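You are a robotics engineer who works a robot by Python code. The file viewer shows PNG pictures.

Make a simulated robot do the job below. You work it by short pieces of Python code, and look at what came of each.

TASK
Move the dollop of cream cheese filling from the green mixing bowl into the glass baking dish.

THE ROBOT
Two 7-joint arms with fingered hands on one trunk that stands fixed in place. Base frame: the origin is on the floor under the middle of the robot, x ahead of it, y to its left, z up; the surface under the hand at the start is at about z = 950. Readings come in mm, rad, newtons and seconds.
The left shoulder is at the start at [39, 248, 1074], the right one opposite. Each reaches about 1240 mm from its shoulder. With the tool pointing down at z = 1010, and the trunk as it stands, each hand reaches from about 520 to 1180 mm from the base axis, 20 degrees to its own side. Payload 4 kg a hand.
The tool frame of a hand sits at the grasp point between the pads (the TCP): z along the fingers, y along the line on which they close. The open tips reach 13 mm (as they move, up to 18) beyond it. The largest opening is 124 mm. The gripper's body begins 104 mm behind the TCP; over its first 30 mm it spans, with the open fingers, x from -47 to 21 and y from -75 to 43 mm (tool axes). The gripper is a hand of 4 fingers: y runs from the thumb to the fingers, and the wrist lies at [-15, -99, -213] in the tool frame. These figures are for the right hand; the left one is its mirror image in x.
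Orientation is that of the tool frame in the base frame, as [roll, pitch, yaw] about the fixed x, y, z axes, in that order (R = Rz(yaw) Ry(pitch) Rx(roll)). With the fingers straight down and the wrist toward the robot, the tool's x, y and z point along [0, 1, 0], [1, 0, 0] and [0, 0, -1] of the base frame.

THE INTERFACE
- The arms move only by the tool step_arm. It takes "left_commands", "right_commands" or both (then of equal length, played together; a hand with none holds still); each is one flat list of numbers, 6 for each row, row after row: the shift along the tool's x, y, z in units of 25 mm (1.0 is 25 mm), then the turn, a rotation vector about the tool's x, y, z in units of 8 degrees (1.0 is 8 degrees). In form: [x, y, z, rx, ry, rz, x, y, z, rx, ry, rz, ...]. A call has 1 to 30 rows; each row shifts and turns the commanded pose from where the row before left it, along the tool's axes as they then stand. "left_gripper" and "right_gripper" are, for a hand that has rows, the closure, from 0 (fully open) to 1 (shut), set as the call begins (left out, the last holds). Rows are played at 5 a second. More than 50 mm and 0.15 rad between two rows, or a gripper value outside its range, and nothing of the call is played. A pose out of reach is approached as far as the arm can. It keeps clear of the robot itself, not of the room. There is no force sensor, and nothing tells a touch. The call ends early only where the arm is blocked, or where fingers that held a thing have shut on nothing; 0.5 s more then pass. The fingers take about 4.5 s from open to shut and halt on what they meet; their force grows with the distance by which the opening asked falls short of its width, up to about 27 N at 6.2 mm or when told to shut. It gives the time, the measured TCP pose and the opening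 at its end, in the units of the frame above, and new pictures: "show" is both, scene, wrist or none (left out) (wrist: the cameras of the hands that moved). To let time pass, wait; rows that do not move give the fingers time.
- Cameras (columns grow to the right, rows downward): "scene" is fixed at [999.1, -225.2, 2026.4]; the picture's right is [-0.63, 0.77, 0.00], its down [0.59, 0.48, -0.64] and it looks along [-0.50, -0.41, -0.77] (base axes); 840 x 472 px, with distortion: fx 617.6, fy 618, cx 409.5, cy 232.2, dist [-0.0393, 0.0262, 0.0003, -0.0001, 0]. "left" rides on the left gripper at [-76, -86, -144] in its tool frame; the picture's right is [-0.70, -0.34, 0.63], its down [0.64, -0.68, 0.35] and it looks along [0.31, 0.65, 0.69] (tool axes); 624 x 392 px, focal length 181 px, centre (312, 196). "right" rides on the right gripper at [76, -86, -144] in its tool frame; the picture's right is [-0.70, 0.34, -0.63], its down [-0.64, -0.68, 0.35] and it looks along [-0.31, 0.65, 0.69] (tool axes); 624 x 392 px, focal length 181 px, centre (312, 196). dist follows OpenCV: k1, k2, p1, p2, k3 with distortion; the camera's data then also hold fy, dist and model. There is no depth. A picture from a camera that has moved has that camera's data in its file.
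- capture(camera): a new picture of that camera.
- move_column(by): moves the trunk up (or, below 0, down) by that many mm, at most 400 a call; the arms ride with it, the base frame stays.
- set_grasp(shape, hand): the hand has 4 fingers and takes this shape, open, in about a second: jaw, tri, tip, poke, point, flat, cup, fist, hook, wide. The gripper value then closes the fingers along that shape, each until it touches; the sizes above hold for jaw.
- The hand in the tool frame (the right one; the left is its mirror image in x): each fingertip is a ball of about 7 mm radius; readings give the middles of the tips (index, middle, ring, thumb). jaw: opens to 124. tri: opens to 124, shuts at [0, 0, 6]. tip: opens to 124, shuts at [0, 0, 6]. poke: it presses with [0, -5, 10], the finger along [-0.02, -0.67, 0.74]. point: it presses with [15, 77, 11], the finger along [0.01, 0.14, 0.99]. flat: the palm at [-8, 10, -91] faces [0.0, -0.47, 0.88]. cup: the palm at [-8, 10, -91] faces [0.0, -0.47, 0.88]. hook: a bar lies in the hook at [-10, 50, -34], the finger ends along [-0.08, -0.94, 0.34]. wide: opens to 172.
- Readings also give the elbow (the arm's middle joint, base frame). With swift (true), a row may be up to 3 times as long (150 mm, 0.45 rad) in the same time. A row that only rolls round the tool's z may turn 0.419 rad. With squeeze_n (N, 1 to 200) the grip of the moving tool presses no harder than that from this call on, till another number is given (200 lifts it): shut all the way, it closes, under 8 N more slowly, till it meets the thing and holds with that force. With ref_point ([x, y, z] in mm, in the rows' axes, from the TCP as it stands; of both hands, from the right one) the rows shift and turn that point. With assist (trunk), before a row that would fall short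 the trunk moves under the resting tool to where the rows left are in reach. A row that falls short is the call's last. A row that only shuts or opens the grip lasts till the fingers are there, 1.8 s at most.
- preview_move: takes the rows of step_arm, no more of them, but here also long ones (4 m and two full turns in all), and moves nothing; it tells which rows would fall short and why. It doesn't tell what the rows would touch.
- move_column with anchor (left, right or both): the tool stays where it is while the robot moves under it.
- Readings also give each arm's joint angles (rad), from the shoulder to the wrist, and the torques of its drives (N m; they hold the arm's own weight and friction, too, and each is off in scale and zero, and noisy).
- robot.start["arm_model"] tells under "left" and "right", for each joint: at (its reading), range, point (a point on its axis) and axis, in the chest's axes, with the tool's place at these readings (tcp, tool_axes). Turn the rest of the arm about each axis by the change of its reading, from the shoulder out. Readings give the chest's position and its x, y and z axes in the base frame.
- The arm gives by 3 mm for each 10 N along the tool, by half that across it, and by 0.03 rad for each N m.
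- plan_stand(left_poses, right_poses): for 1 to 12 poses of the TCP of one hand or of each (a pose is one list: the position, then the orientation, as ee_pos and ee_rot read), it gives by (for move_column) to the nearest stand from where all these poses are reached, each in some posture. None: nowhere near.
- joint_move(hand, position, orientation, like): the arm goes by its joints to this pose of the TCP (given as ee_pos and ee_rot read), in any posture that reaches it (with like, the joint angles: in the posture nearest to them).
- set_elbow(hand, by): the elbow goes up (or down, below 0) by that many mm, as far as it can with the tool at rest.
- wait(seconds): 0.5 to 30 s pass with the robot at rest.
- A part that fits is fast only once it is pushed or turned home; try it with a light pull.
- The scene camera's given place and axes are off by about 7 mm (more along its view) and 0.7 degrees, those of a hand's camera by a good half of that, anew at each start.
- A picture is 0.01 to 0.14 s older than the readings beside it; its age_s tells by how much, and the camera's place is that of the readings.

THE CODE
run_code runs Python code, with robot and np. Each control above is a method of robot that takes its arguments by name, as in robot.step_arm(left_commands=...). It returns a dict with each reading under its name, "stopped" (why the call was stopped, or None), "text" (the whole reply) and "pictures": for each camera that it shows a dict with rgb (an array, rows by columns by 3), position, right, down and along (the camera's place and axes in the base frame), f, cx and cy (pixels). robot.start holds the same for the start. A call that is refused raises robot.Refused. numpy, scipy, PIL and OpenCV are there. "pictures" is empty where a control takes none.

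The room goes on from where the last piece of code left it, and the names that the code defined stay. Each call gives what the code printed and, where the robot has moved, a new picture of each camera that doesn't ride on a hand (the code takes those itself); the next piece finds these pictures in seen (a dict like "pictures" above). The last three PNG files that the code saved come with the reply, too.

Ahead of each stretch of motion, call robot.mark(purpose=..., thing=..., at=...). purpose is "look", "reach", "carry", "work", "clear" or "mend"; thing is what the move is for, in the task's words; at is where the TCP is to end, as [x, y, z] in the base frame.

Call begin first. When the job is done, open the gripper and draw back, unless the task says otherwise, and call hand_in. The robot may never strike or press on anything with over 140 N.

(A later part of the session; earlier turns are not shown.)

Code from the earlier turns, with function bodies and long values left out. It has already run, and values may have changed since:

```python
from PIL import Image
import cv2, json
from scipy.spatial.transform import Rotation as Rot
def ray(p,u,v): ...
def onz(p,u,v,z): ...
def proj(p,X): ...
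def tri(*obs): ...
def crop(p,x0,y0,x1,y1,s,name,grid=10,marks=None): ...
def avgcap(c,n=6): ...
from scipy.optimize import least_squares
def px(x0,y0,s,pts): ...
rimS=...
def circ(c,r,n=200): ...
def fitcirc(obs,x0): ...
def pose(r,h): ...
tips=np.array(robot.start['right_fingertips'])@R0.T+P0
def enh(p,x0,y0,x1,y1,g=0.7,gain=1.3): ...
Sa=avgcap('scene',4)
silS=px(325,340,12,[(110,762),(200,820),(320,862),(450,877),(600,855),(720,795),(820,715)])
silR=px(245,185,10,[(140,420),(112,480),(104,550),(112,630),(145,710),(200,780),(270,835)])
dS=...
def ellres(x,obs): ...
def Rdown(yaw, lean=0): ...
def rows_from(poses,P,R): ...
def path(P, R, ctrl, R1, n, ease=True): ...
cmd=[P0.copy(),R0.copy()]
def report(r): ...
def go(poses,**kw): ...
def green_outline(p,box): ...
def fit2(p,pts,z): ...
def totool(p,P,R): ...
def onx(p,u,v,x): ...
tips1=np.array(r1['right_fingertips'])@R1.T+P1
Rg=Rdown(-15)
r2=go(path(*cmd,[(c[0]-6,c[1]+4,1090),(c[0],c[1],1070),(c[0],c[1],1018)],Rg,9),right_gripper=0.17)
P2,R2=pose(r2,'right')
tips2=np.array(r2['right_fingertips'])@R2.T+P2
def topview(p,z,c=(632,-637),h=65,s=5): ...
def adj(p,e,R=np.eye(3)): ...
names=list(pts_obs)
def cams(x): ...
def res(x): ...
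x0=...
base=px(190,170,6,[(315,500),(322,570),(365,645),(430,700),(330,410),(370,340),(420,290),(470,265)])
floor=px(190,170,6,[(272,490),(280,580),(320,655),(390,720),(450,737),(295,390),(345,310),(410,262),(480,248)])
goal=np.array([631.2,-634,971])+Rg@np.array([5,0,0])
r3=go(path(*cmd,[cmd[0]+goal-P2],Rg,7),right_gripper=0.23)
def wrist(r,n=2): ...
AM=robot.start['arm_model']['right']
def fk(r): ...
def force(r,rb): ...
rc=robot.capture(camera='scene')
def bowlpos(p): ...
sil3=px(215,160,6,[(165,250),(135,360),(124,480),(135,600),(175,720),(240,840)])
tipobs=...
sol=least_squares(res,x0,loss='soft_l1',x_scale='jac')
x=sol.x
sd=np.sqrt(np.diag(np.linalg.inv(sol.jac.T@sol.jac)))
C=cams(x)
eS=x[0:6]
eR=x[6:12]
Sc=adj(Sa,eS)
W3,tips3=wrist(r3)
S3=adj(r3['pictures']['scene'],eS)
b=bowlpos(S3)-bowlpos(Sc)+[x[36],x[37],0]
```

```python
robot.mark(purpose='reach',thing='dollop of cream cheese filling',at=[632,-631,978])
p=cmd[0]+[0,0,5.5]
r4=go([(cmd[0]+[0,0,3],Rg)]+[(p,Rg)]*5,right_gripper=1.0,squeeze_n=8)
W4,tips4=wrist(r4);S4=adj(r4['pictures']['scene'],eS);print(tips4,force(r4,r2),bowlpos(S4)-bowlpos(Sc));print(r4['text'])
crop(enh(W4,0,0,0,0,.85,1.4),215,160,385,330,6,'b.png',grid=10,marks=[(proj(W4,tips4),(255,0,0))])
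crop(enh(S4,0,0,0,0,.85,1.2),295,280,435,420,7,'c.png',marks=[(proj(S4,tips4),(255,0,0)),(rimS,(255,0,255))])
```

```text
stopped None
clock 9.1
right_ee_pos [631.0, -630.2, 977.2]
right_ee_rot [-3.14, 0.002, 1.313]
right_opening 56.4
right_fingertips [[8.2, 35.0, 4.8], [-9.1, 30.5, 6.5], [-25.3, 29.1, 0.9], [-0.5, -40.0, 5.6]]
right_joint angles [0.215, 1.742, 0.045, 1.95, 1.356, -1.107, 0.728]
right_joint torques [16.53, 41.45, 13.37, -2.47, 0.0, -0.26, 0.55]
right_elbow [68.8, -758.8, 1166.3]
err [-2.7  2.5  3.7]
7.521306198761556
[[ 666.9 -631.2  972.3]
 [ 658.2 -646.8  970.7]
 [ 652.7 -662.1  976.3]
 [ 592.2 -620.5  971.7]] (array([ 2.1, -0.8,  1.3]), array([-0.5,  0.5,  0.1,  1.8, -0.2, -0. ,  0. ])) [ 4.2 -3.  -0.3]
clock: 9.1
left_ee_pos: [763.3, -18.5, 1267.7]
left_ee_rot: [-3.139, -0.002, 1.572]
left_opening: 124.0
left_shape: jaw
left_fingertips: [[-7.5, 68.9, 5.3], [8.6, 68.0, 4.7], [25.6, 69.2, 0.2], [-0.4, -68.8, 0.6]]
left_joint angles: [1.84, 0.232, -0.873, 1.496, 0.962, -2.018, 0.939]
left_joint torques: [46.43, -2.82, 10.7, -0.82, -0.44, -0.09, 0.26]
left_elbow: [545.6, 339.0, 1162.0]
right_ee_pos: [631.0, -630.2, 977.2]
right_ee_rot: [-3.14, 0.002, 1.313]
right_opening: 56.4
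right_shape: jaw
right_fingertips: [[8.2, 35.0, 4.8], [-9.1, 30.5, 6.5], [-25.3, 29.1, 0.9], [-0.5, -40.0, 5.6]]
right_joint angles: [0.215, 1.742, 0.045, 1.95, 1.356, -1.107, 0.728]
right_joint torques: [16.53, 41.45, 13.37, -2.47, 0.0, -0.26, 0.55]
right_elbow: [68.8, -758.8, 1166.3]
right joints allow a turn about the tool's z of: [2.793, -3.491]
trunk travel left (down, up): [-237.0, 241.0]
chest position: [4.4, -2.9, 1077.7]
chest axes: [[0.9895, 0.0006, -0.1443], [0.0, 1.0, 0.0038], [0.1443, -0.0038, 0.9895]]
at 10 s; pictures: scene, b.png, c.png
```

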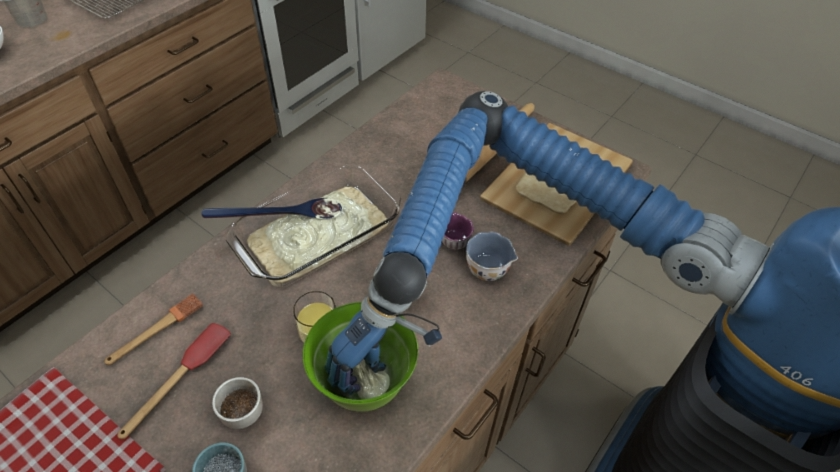

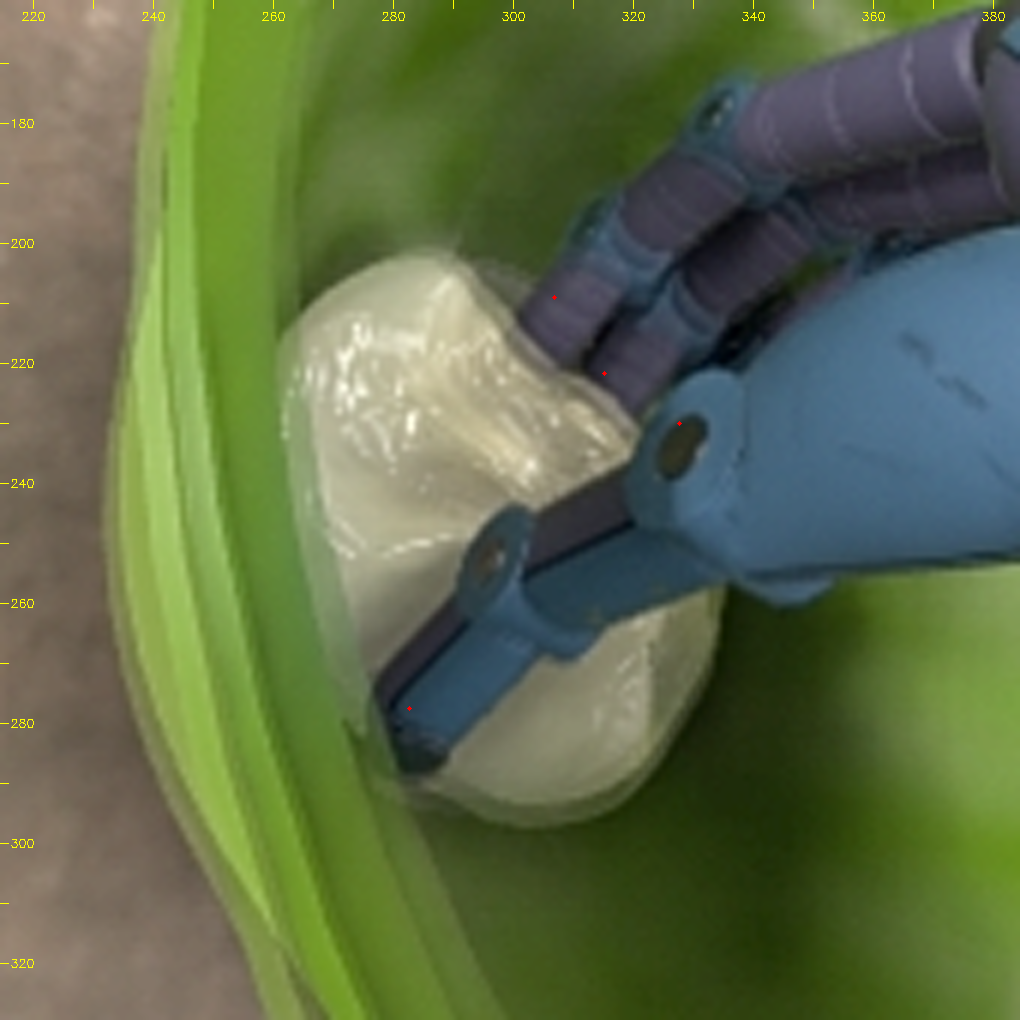

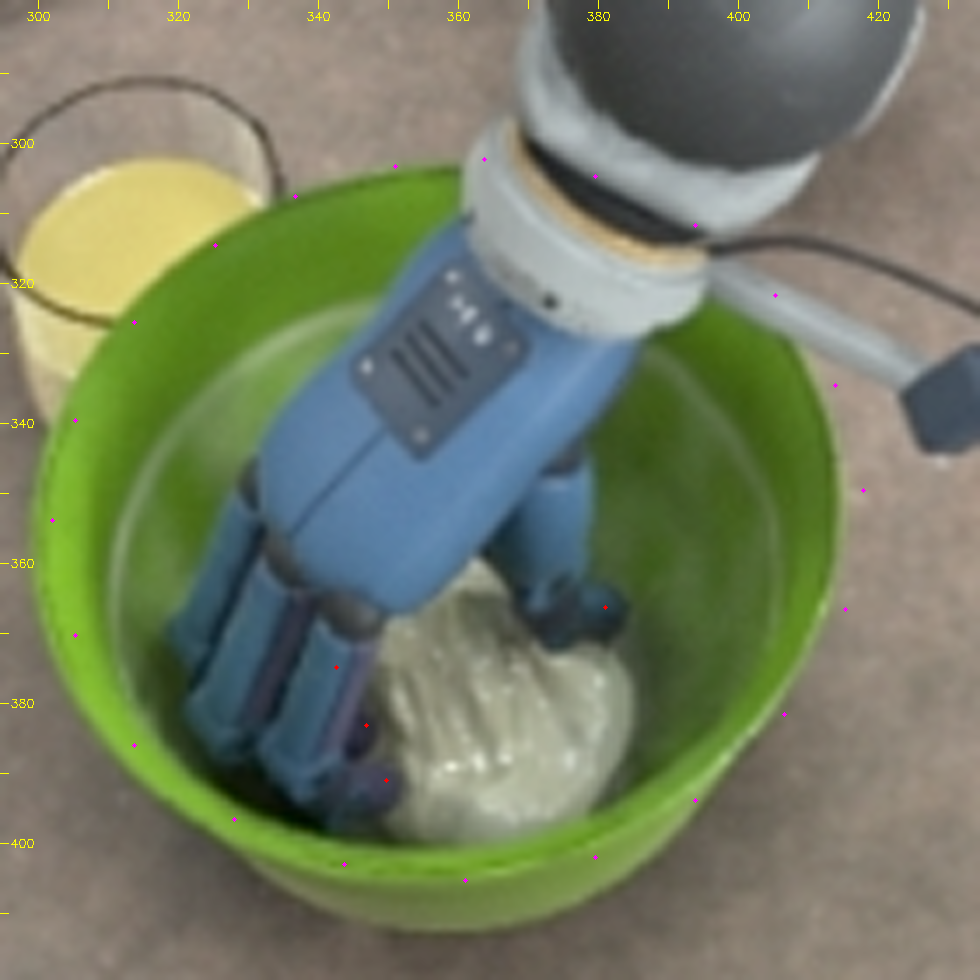

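```python
r5=robot.wait(seconds=0.5);report(r5)
W5,tips5=wrist(r5);S5=adj(avgcap('scene',2),eS);print(tips5,force(r5,r2),bowlpos(S5)-bowlpos(Sc))
crop(enh(W5,0,0,0,0,.85,1.4),215,160,385,330,6,'b.png',grid=10,marks=[(proj(W5,tips5),(255,0,0))])
crop(enh(S5,0,0,0,0,.85,1.2),295,280,435,420,7,'c.png',marks=[(proj(S5,tips5),(255,0,0)),(rimS,(255,0,255))])
```

```text
stopped None
clock 11.9
right_ee_pos [631.4, -630.4, 977.0]
right_ee_rot [-3.139, 0.002, 1.313]
right_opening 31.5
right_fingertips [[6.9, 2.3, 4.7], [-9.1, 0.9, 5.1], [-25.9, 1.3, 1.4], [-0.3, -44.7, 6.3]]
right_joint angles [0.211, 1.744, 0.047, 1.948, 1.36, -1.107, 0.728]
right_joint torques [15.69, 40.97, 12.02, -3.8, -0.04, -0.09, 0.53]
right_elbow [69.7, -760.7, 1169.7]
16.30656533446712
0.8162824522464353
[[ 635.4 -624.3  972.3]
 [ 629.9 -639.4  971.9]
 [ 626.  -655.8  975.6]
 [ 588.1 -619.3  970.8]] (array([ 0.1, -0.3,  3.6]), array([-0.2,  0.9, -0.2,  0.8, -0.1,  0. ,  0. ])) [-9.3  0.7 -0.4]
at 12 s; pictures: scene, b.png, c.png
```

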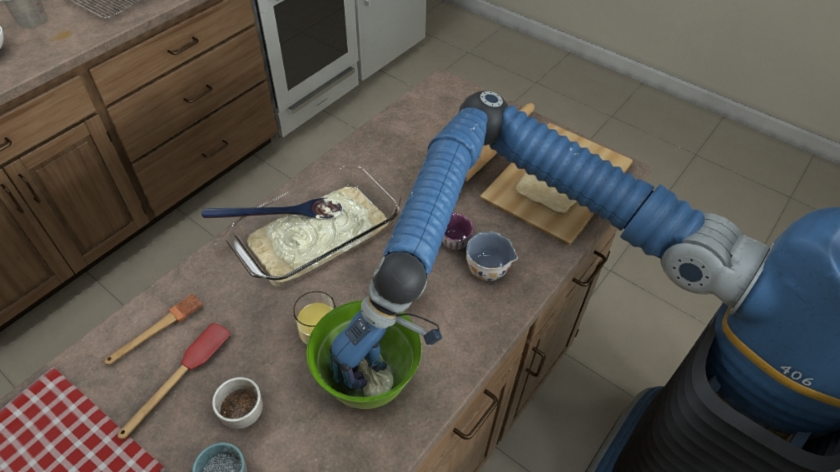

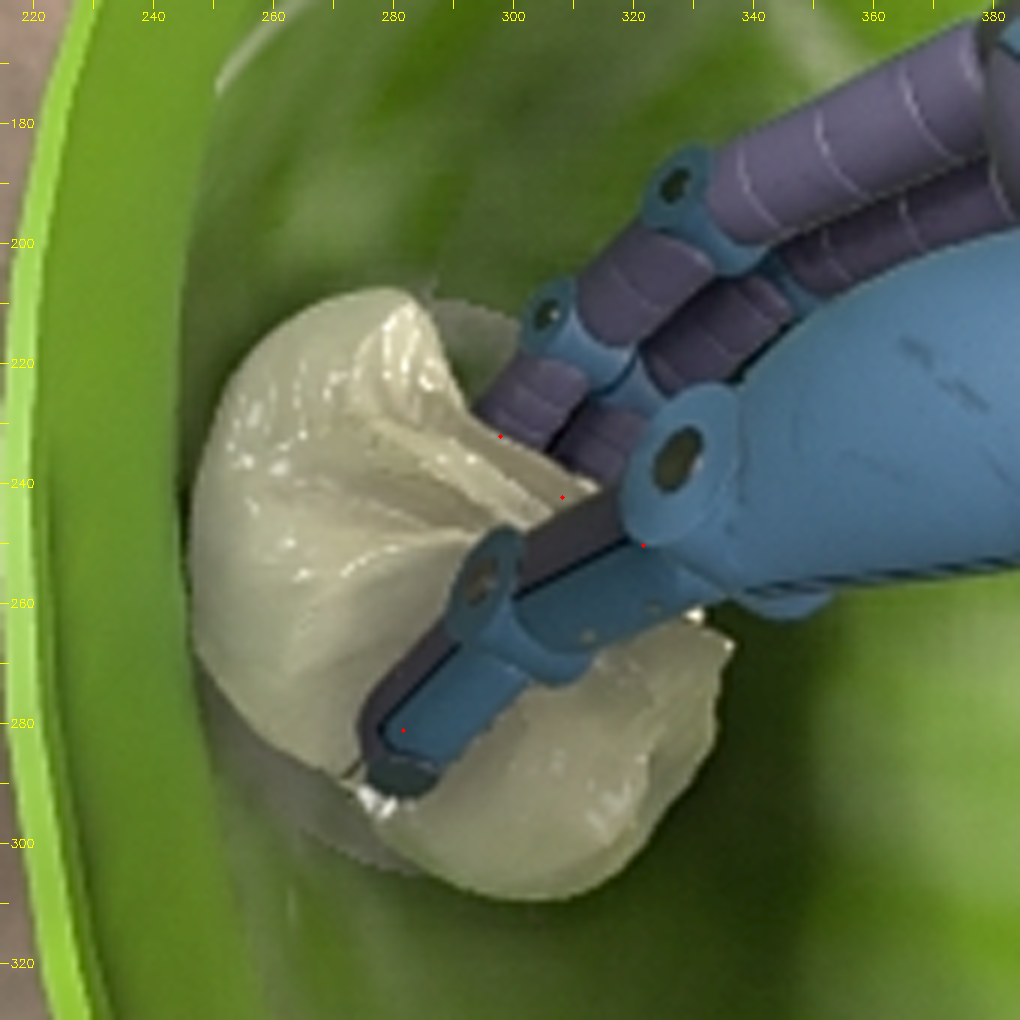

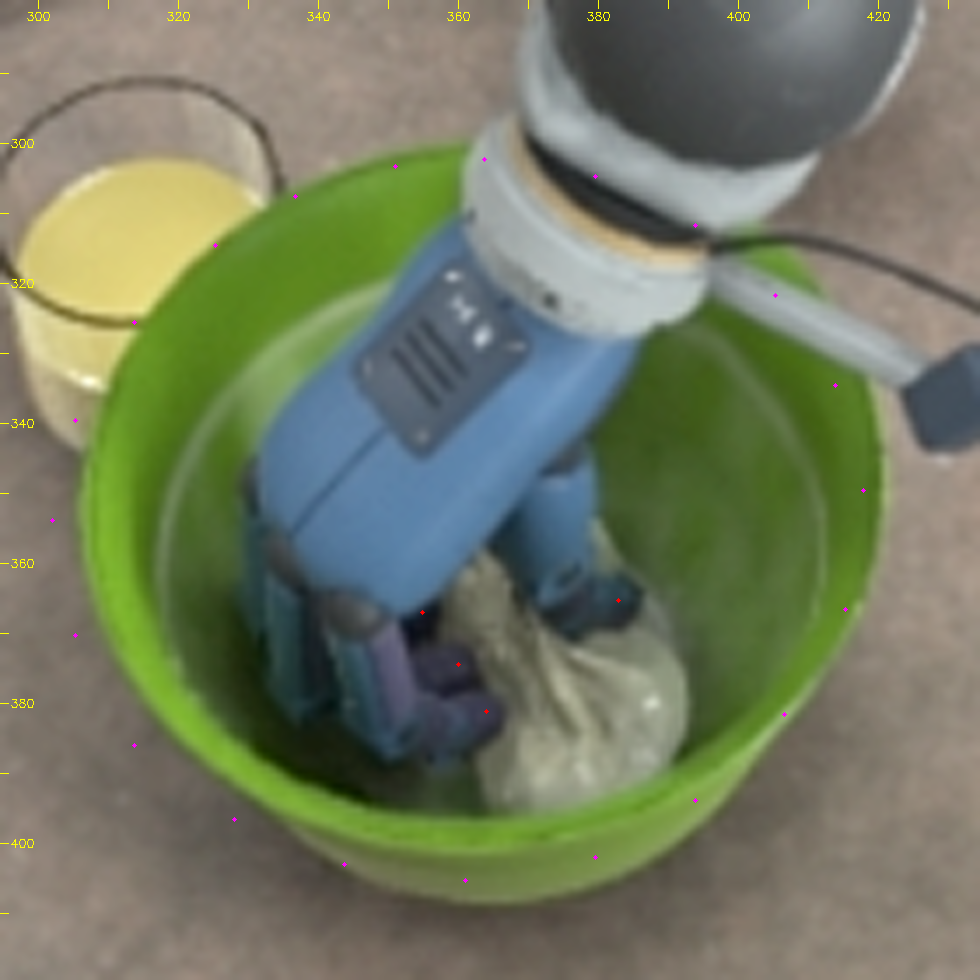

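```python
print('swirl',tri((Sc,293,238),(C['W1'],375,368.5),(C['R0'],345.5,354)))
print('dough far corner',tri((Sc,247,239),(C['W1'],394.5,346),(C['R0'],365,341)))
for z in (1000,1005,1010,1015,1020):
    A=np.array([onz(Sc,u,v,z) for u,v in px(190,150,6,[(600,748),(1150,447)])]);d=(A[1]-A[0]);d/=np.linalg.norm(d);n=np.array([-d[1],d[0],0])
    B=[onz(C['W1'],u,v,z) for u,v in px(320,280,8,[(358,350),(283,880)])]+[onz(C['R0'],u,v,z) for u,v in px(230,170,5,[(545,745),(400,1095)])]
    print(z,A[:,:2].ravel(),[round(float((q-A[0])@n),1) for q in B])
im=topview(Sc,970,c=(450,-960),h=200,s=2.5) if False else None
def topv(p,z,c,h,s):
    xs=np.arange(-h,h,1/s);X,Y=np.meshgrid(xs,xs)
    uv=proj(p,np.c_[c[0]+X.ravel(),c[1]-Y.ravel(),np.full(X.size,z)]).astype(np.float32).reshape(*X.shape,2)
    im=cv2.remap(p['rgb'],uv[...,0],uv[...,1],cv2.INTER_CUBIC).copy()
    for gx in range(int(c[0]-h)//50*50+50,int(c[0]+h),50):
        cv2.putText(im,str(gx),(int((gx-c[0]+h)*s)-12,12),0,.4,(255,255,0),1)
        for gy in range(int(c[1]-h)//50*50+50,int(c[1]+h),50):
            cv2.circle(im,(int((gx-c[0]+h)*s),int((c[1]+h-gy)*s)),2,(255,0,0),-1);cv2.putText(im,str(gy),(0,int((c[1]+h-gy)*s)),0,.4,(255,255,0),1)
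    return im
Image.fromarray(topv(Sc,970,(450,-950),220,2)).save('a.png');Image.fromarray(topv(Sc,1010,(450,-950),220,2)).save('b.png')
Image.fromarray(np.hstack([topv(C['W1'],970,(500,-970),130,2.5),topv(Sc,970,(500,-970),130,2.5)])).save('c.png')
a=[robot.capture(camera='right')['pictures']['right']['rgb'].astype(float) for i in range(3)];print([q.mean() for q in a],np.abs(a[1]-a[2]).mean())
```

```text
swirl (array([ 479.4, -979. ,  965.8]), [3.1, 3.8, 1.6])
dough far corner (array([  535.2, -1067.2,   958.2]), [4.8, 6.2, 1.4])
1000 [ 564.6 -892.1  341.8 -836.6] [1.4, 3.3, 1.0, -2.0]
1005 [ 566.7 -888.8  345.  -833.6] [-1.3, 0.6, 0.1, -2.9]
1010 [ 568.8 -885.6  348.2 -830.6] [-4.0, -2.1, -0.9, -3.9]
1015 [ 570.9 -882.3  351.4 -827.7] [-6.7, -4.9, -1.9, -4.8]
1020 [ 573.  -879.1  354.6 -824.7] [-9.4, -7.6, -2.8, -5.7]
[np.float64(86.84619472789116), np.float64(87.73709363553114), np.float64(86.26351550235479)] 1.575092937816152
at 12 s; pictures: a.png, b.png, c.png
```

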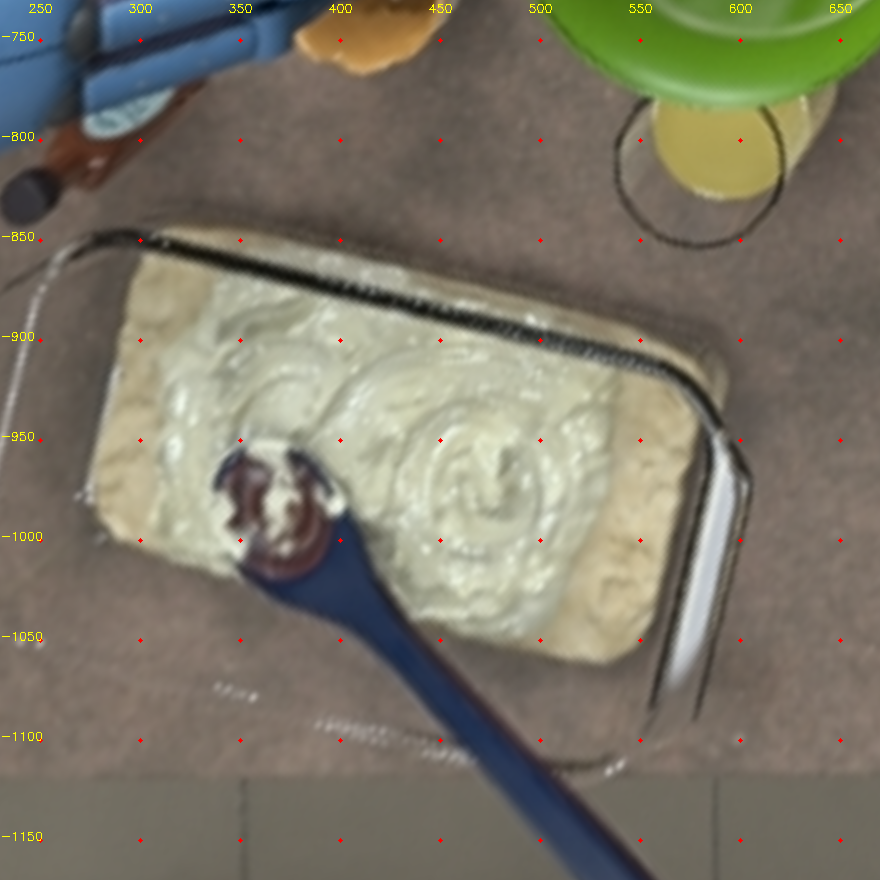

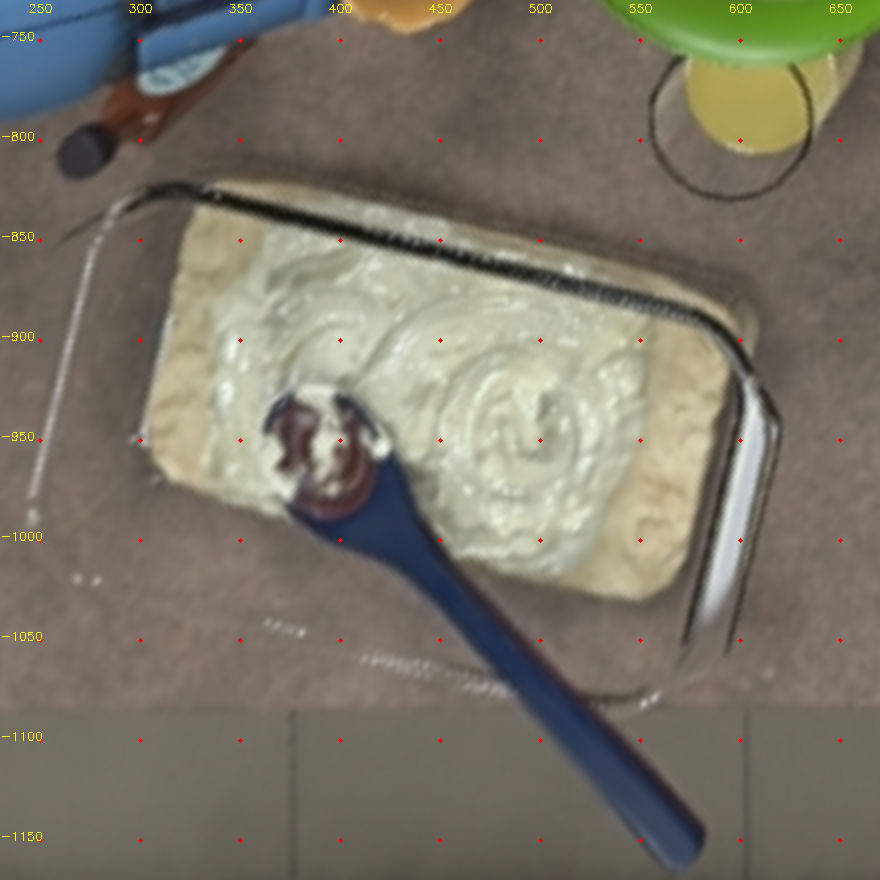

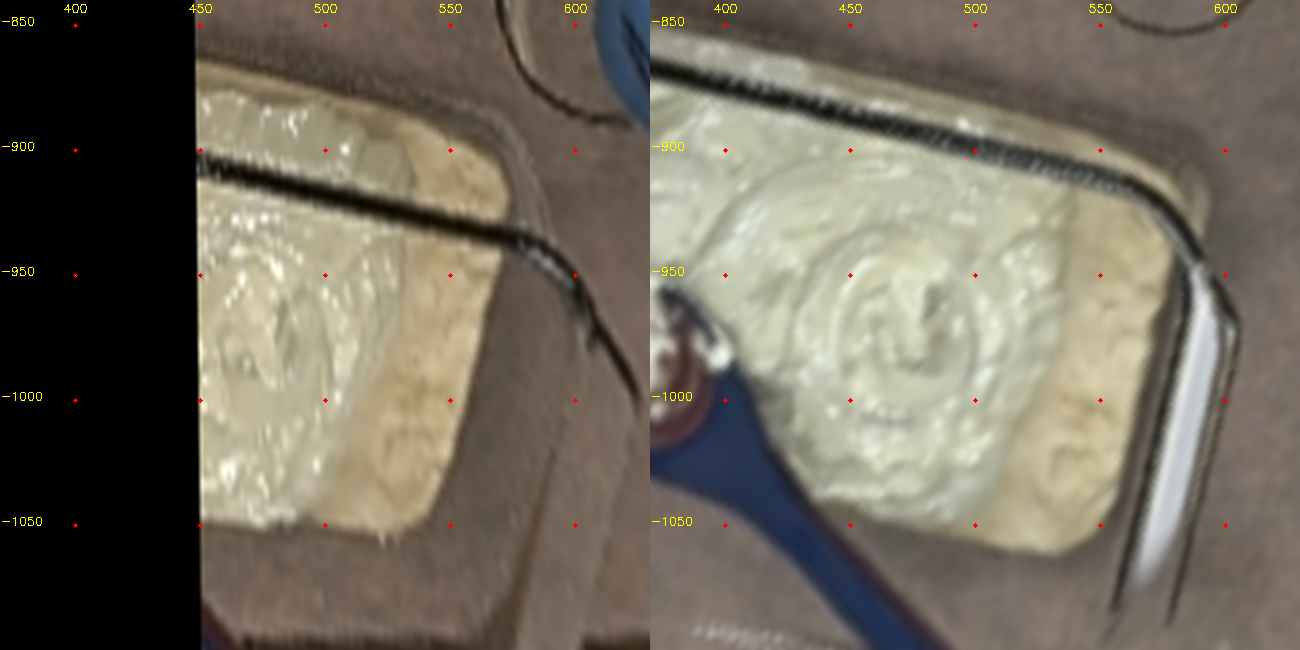

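```python
robot.mark(purpose='carry',thing='dollop of cream cheese filling',at=[490,-949,995])
r6=go(path(*cmd,[cmd[0]+[2,0,95]],Rg,8))
W6,tips6=wrist(r6,1) if False else (adj(robot.capture(camera='right')['pictures']['right'],eR,pose(r6,'right')[1]),np.array(r6['right_fingertips'])@pose(r6,'right')[1].T+pose(r6,'right')[0])
S6=adj(robot.capture(camera='scene')['pictures']['scene'],eS);print(tips6,bowlpos(S6)-bowlpos(Sc))
crop(enh(W6,0,0,0,0,.85,1.2),200,160,385,345,6,'b.png',grid=10,marks=[(proj(W6,tips6),(255,0,0))])
crop(enh(S6,0,0,0,0,.85,1.2),295,280,435,420,7,'c.png',marks=[(proj(S6,tips6),(255,0,0)),(rimS,(255,0,255))])
```

```text
stopped None
clock 14.0
right_ee_pos [634.0, -629.6, 1071.3]
right_ee_rot [-3.14, 0.002, 1.313]
right_opening 19.2
right_fingertips [[6.6, -0.6, 5.2], [-8.5, -1.3, 4.1], [-24.9, 0.4, 0.6], [-0.4, -34.1, 6.6]]
right_joint angles [0.178, 1.859, 0.171, 1.883, 1.52, -1.148, 0.672]
right_joint torques [18.77, 42.58, 15.43, -6.06, -0.32, 0.25, 0.56]
right_elbow [68.6, -744.3, 1226.9]
err [-1.7  3.1  2.8]
[[ 635.1 -623.1 1066.1]
 [ 630.6 -637.5 1067.2]
 [ 628.  -653.8 1070.7]
 [ 600.9 -621.3 1064.8]] [-9.9  0.6 -0.2]
at 14 s; pictures: scene, b.png, c.png
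```

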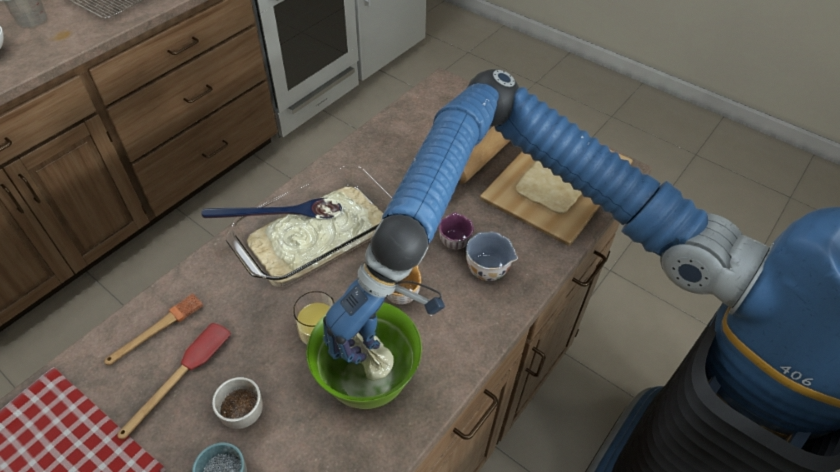

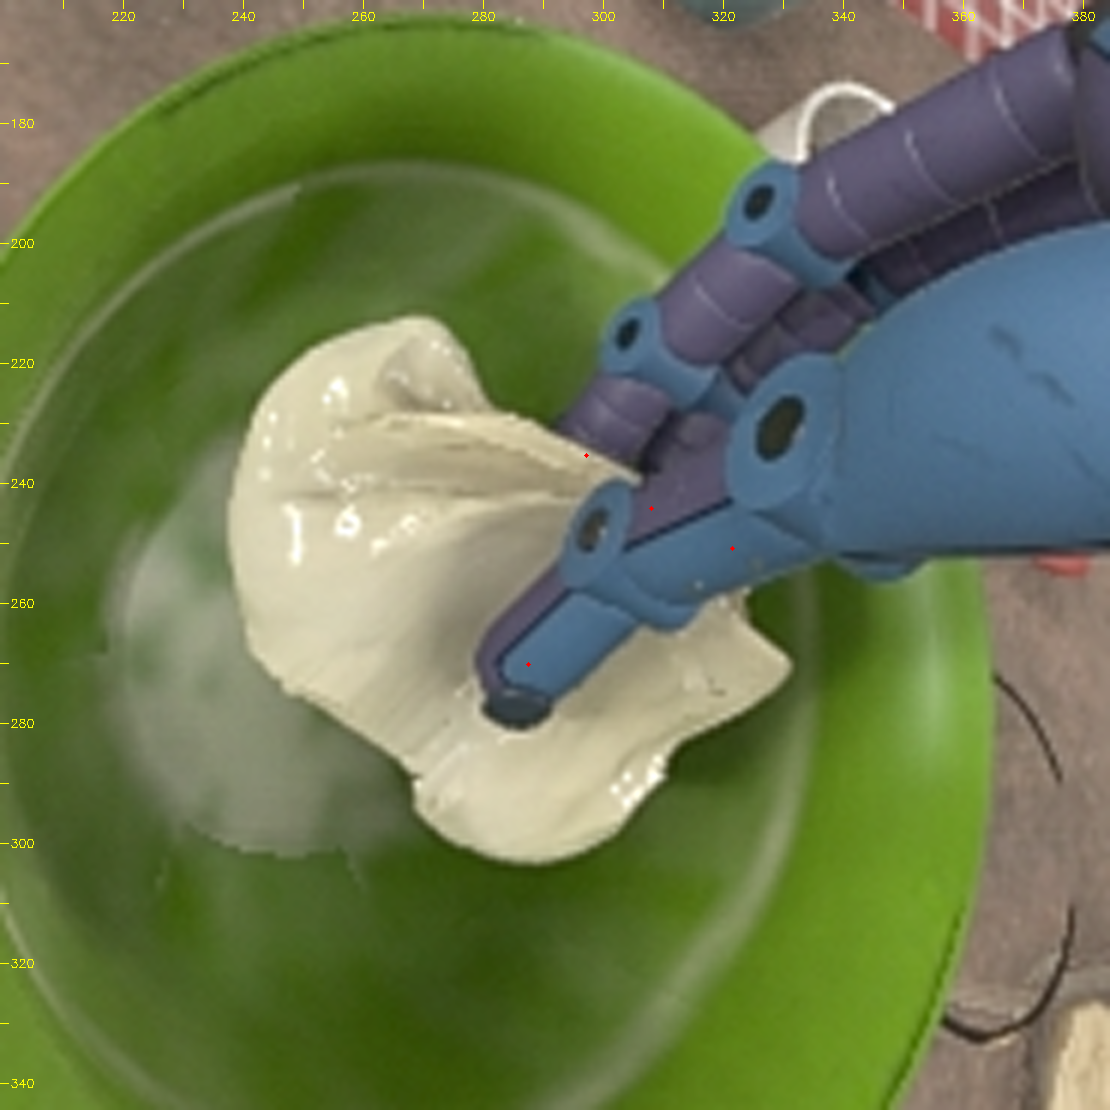

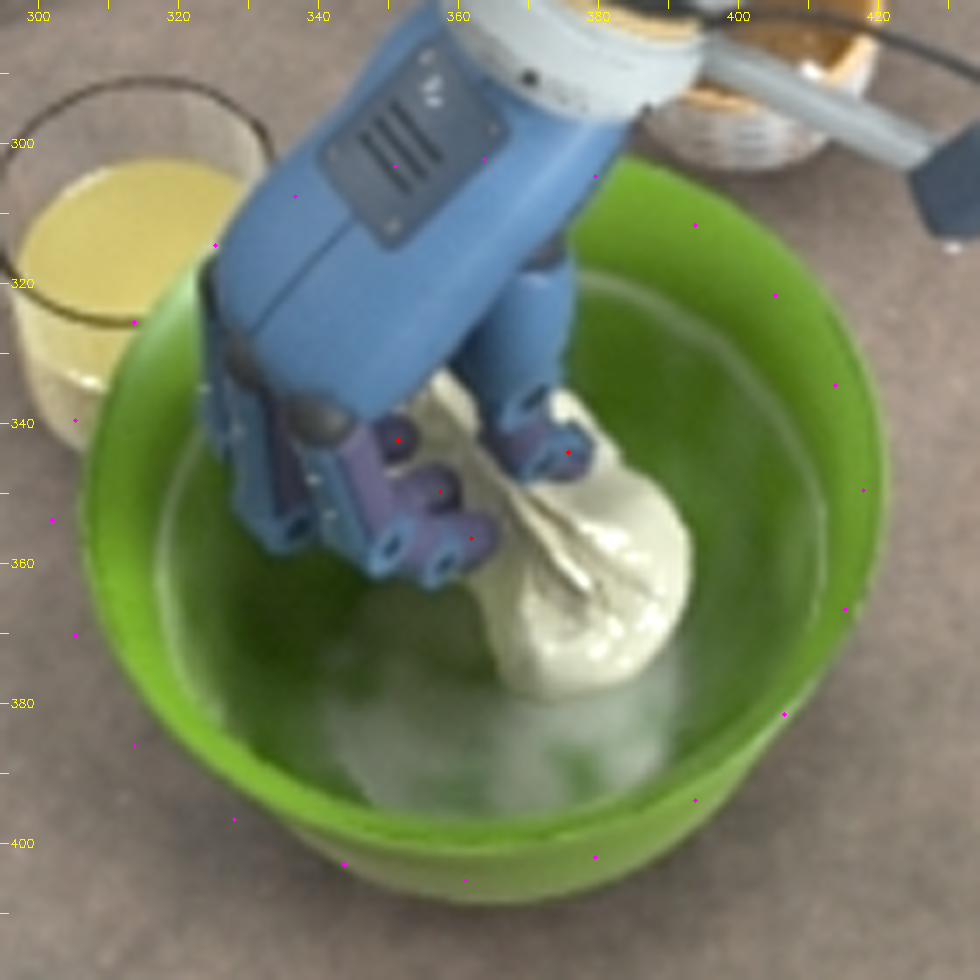

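```python
r7=robot.wait(seconds=0.5);report(r7)
W7=adj(robot.capture(camera='right')['pictures']['right'],eR,pose(r7,'right')[1]);S7=adj(robot.capture(camera='scene')['pictures']['scene'],eS)
crop(enh(W7,0,0,0,0,.85,1.2),200,160,385,345,6,'b.png',grid=10)
crop(enh(S7,0,0,0,0,.85,1.2),295,280,435,420,7,'c.png')
```

```text
stopped None
clock 14.7
right_ee_pos [634.0, -629.5, 1071.3]
right_ee_rot [-3.14, 0.002, 1.313]
right_opening 18.5
right_fingertips [[6.8, -2.0, 3.9], [-8.7, -1.4, 4.3], [-24.9, 0.4, 0.6], [0.1, -33.3, 7.2]]
right_joint angles [0.18, 1.859, 0.171, 1.883, 1.52, -1.148, 0.672]
right_joint torques [20.32, 41.69, 14.25, -5.94, -0.28, 0.15, 0.53]
right_elbow [68.6, -744.3, 1226.9]
at 15 s; pictures: scene, b.png, c.png
```

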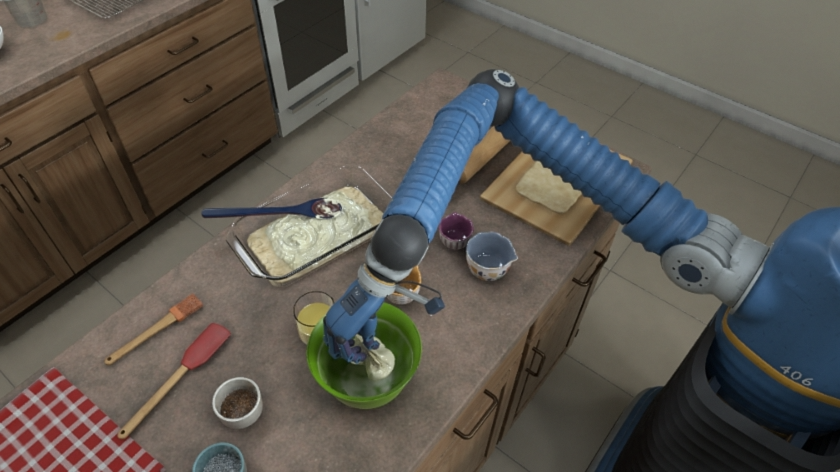

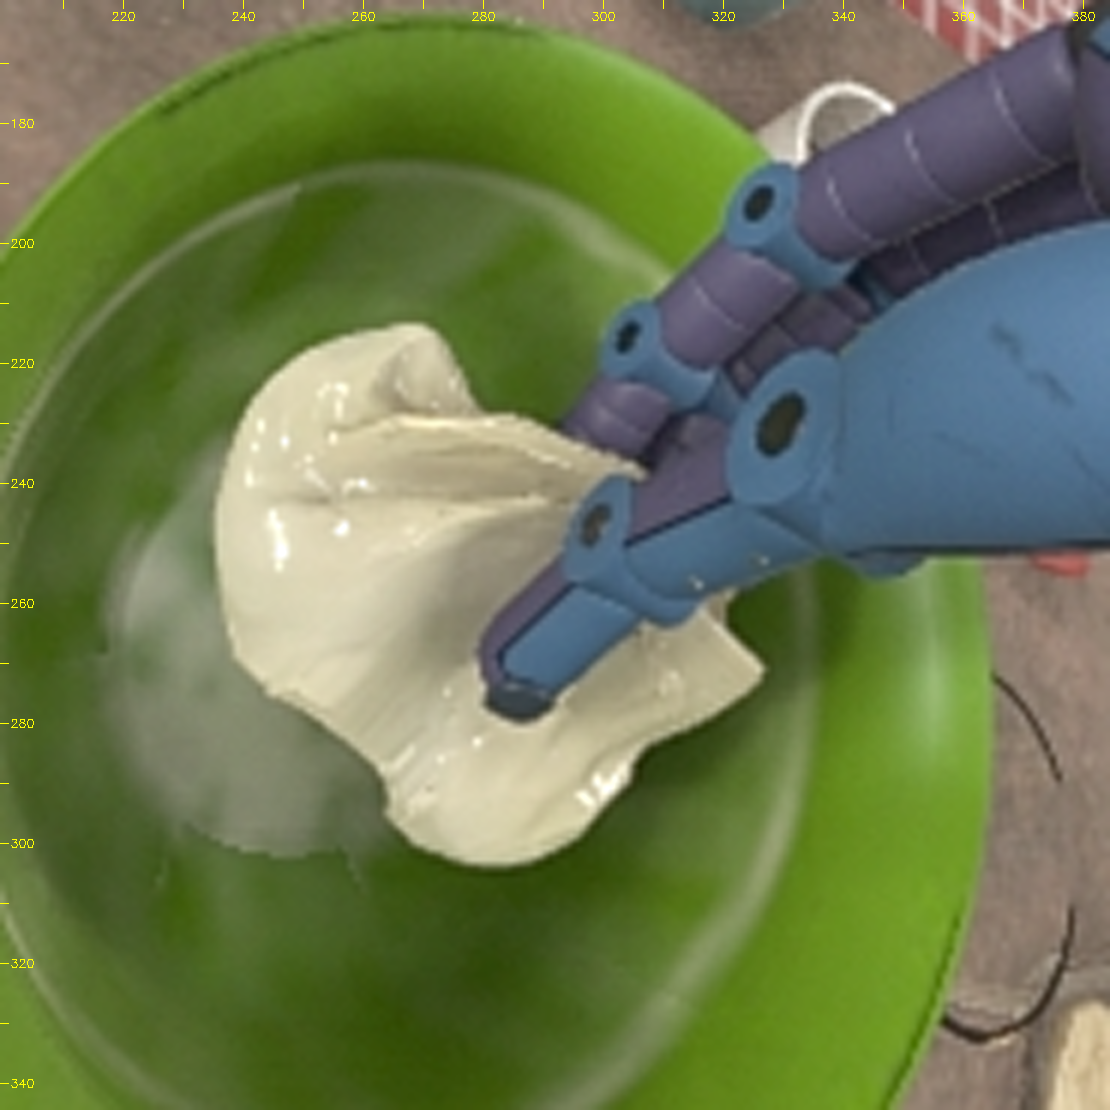

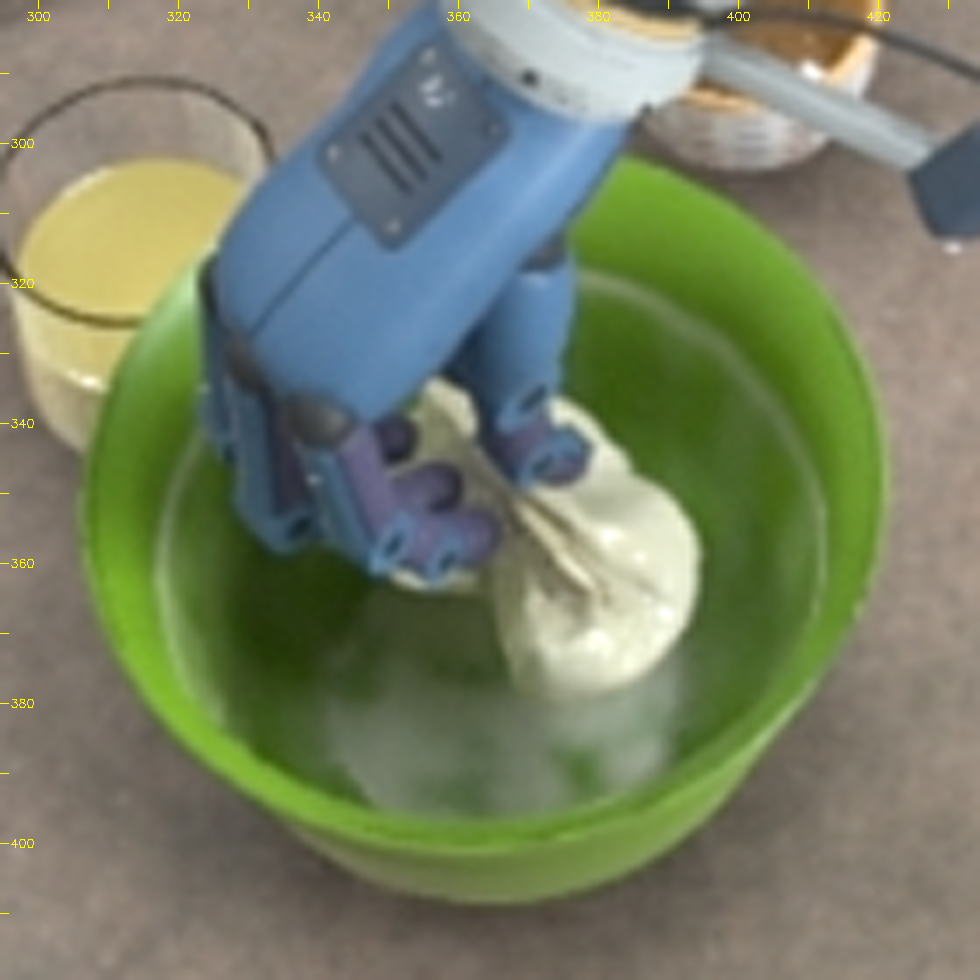

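```python
rc=robot.capture(camera='right');print(rc['text'])
W8=adj(rc['pictures']['right'],eR,pose(r7,'right')[1]);S8=adj(robot.capture(camera='scene')['pictures']['scene'],eS)
crop(enh(W8,0,0,0,0,.85,1.2),200,160,385,345,6,'b.png',grid=10)
crop(enh(S8,0,0,0,0,.85,1.2),295,280,435,420,7,'c.png')
```

```text
taken
at 15 s; pictures: b.png, c.png
```

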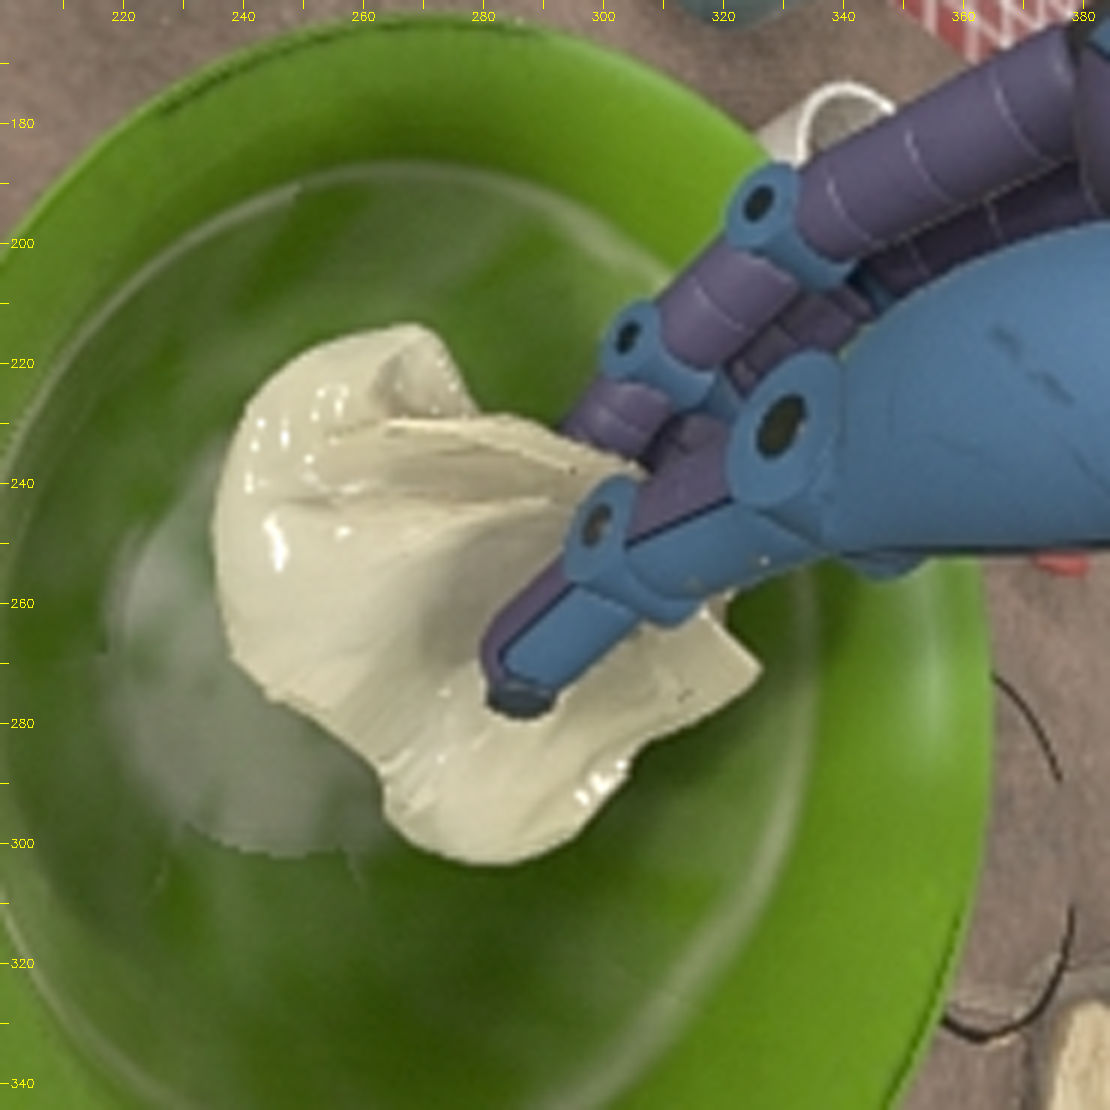

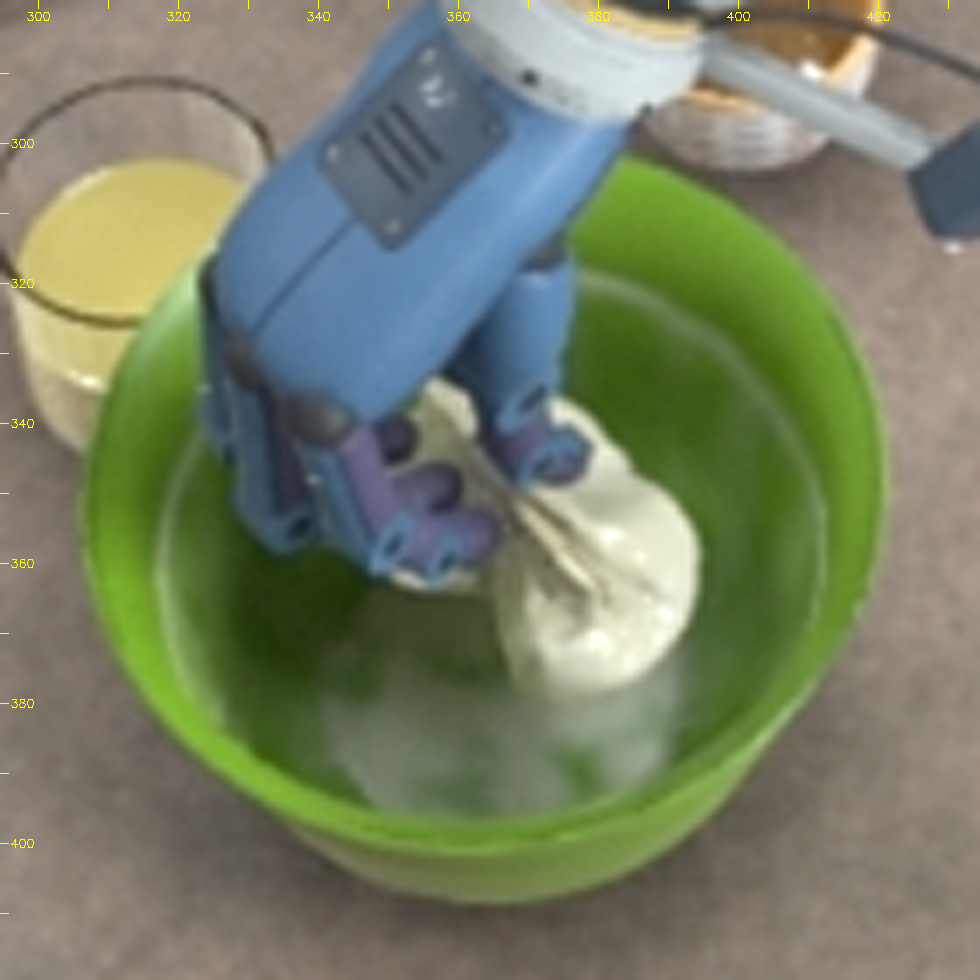

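```python
def mask(p):
    a=p['rgb'].astype(float)[200:325,215:345]
    return (a[...,0]>1.25*np.median(p['rgb'][...,0]))&(a[...,1]>a[...,2]+8)&(a[...,0]>a[...,1]-6)
seq=[W6,W7,W8]
for i in range(2):
    r8=robot.wait(seconds=1.0);print(r8['clock'],r8['right_opening'],r8['right_fingertips'])
    seq.append(adj(robot.capture(camera='right')['pictures']['right'],eR,pose(r8,'right')[1]))
    if r8['right_opening']<14:break
for p in seq:
    m=mask(p);print(m.sum(),np.argwhere(m).mean(0).round(2).tolist())
W9=seq[-1];S9=adj(robot.capture(camera='scene')['pictures']['scene'],eS)
crop(enh(W9,0,0,0,0,.85,1.2),200,160,385,345,6,'b.png',grid=10)
crop(enh(S9,0,0,0,0,.85,1.2),295,280,435,420,7,'c.png')
```

```text
16.1 18.1 [[6.7, -3.2, 4.0], [-8.7, -1.4, 4.3], [-24.9, 0.4, 0.6], [-0.3, -31.7, 8.3]]
17.1 16.6 [[6.7, -3.2, 4.0], [-8.7, -1.4, 4.3], [-24.9, 0.4, 0.6], [-0.7, -29.8, 7.6]]
3414 [58.53, 56.98]
3418 [59.01, 53.25]
3405 [59.12, 52.9]
3356 [59.87, 50.63]
3280 [60.99, 49.1]
at 17 s; pictures: scene, b.png, c.png
```

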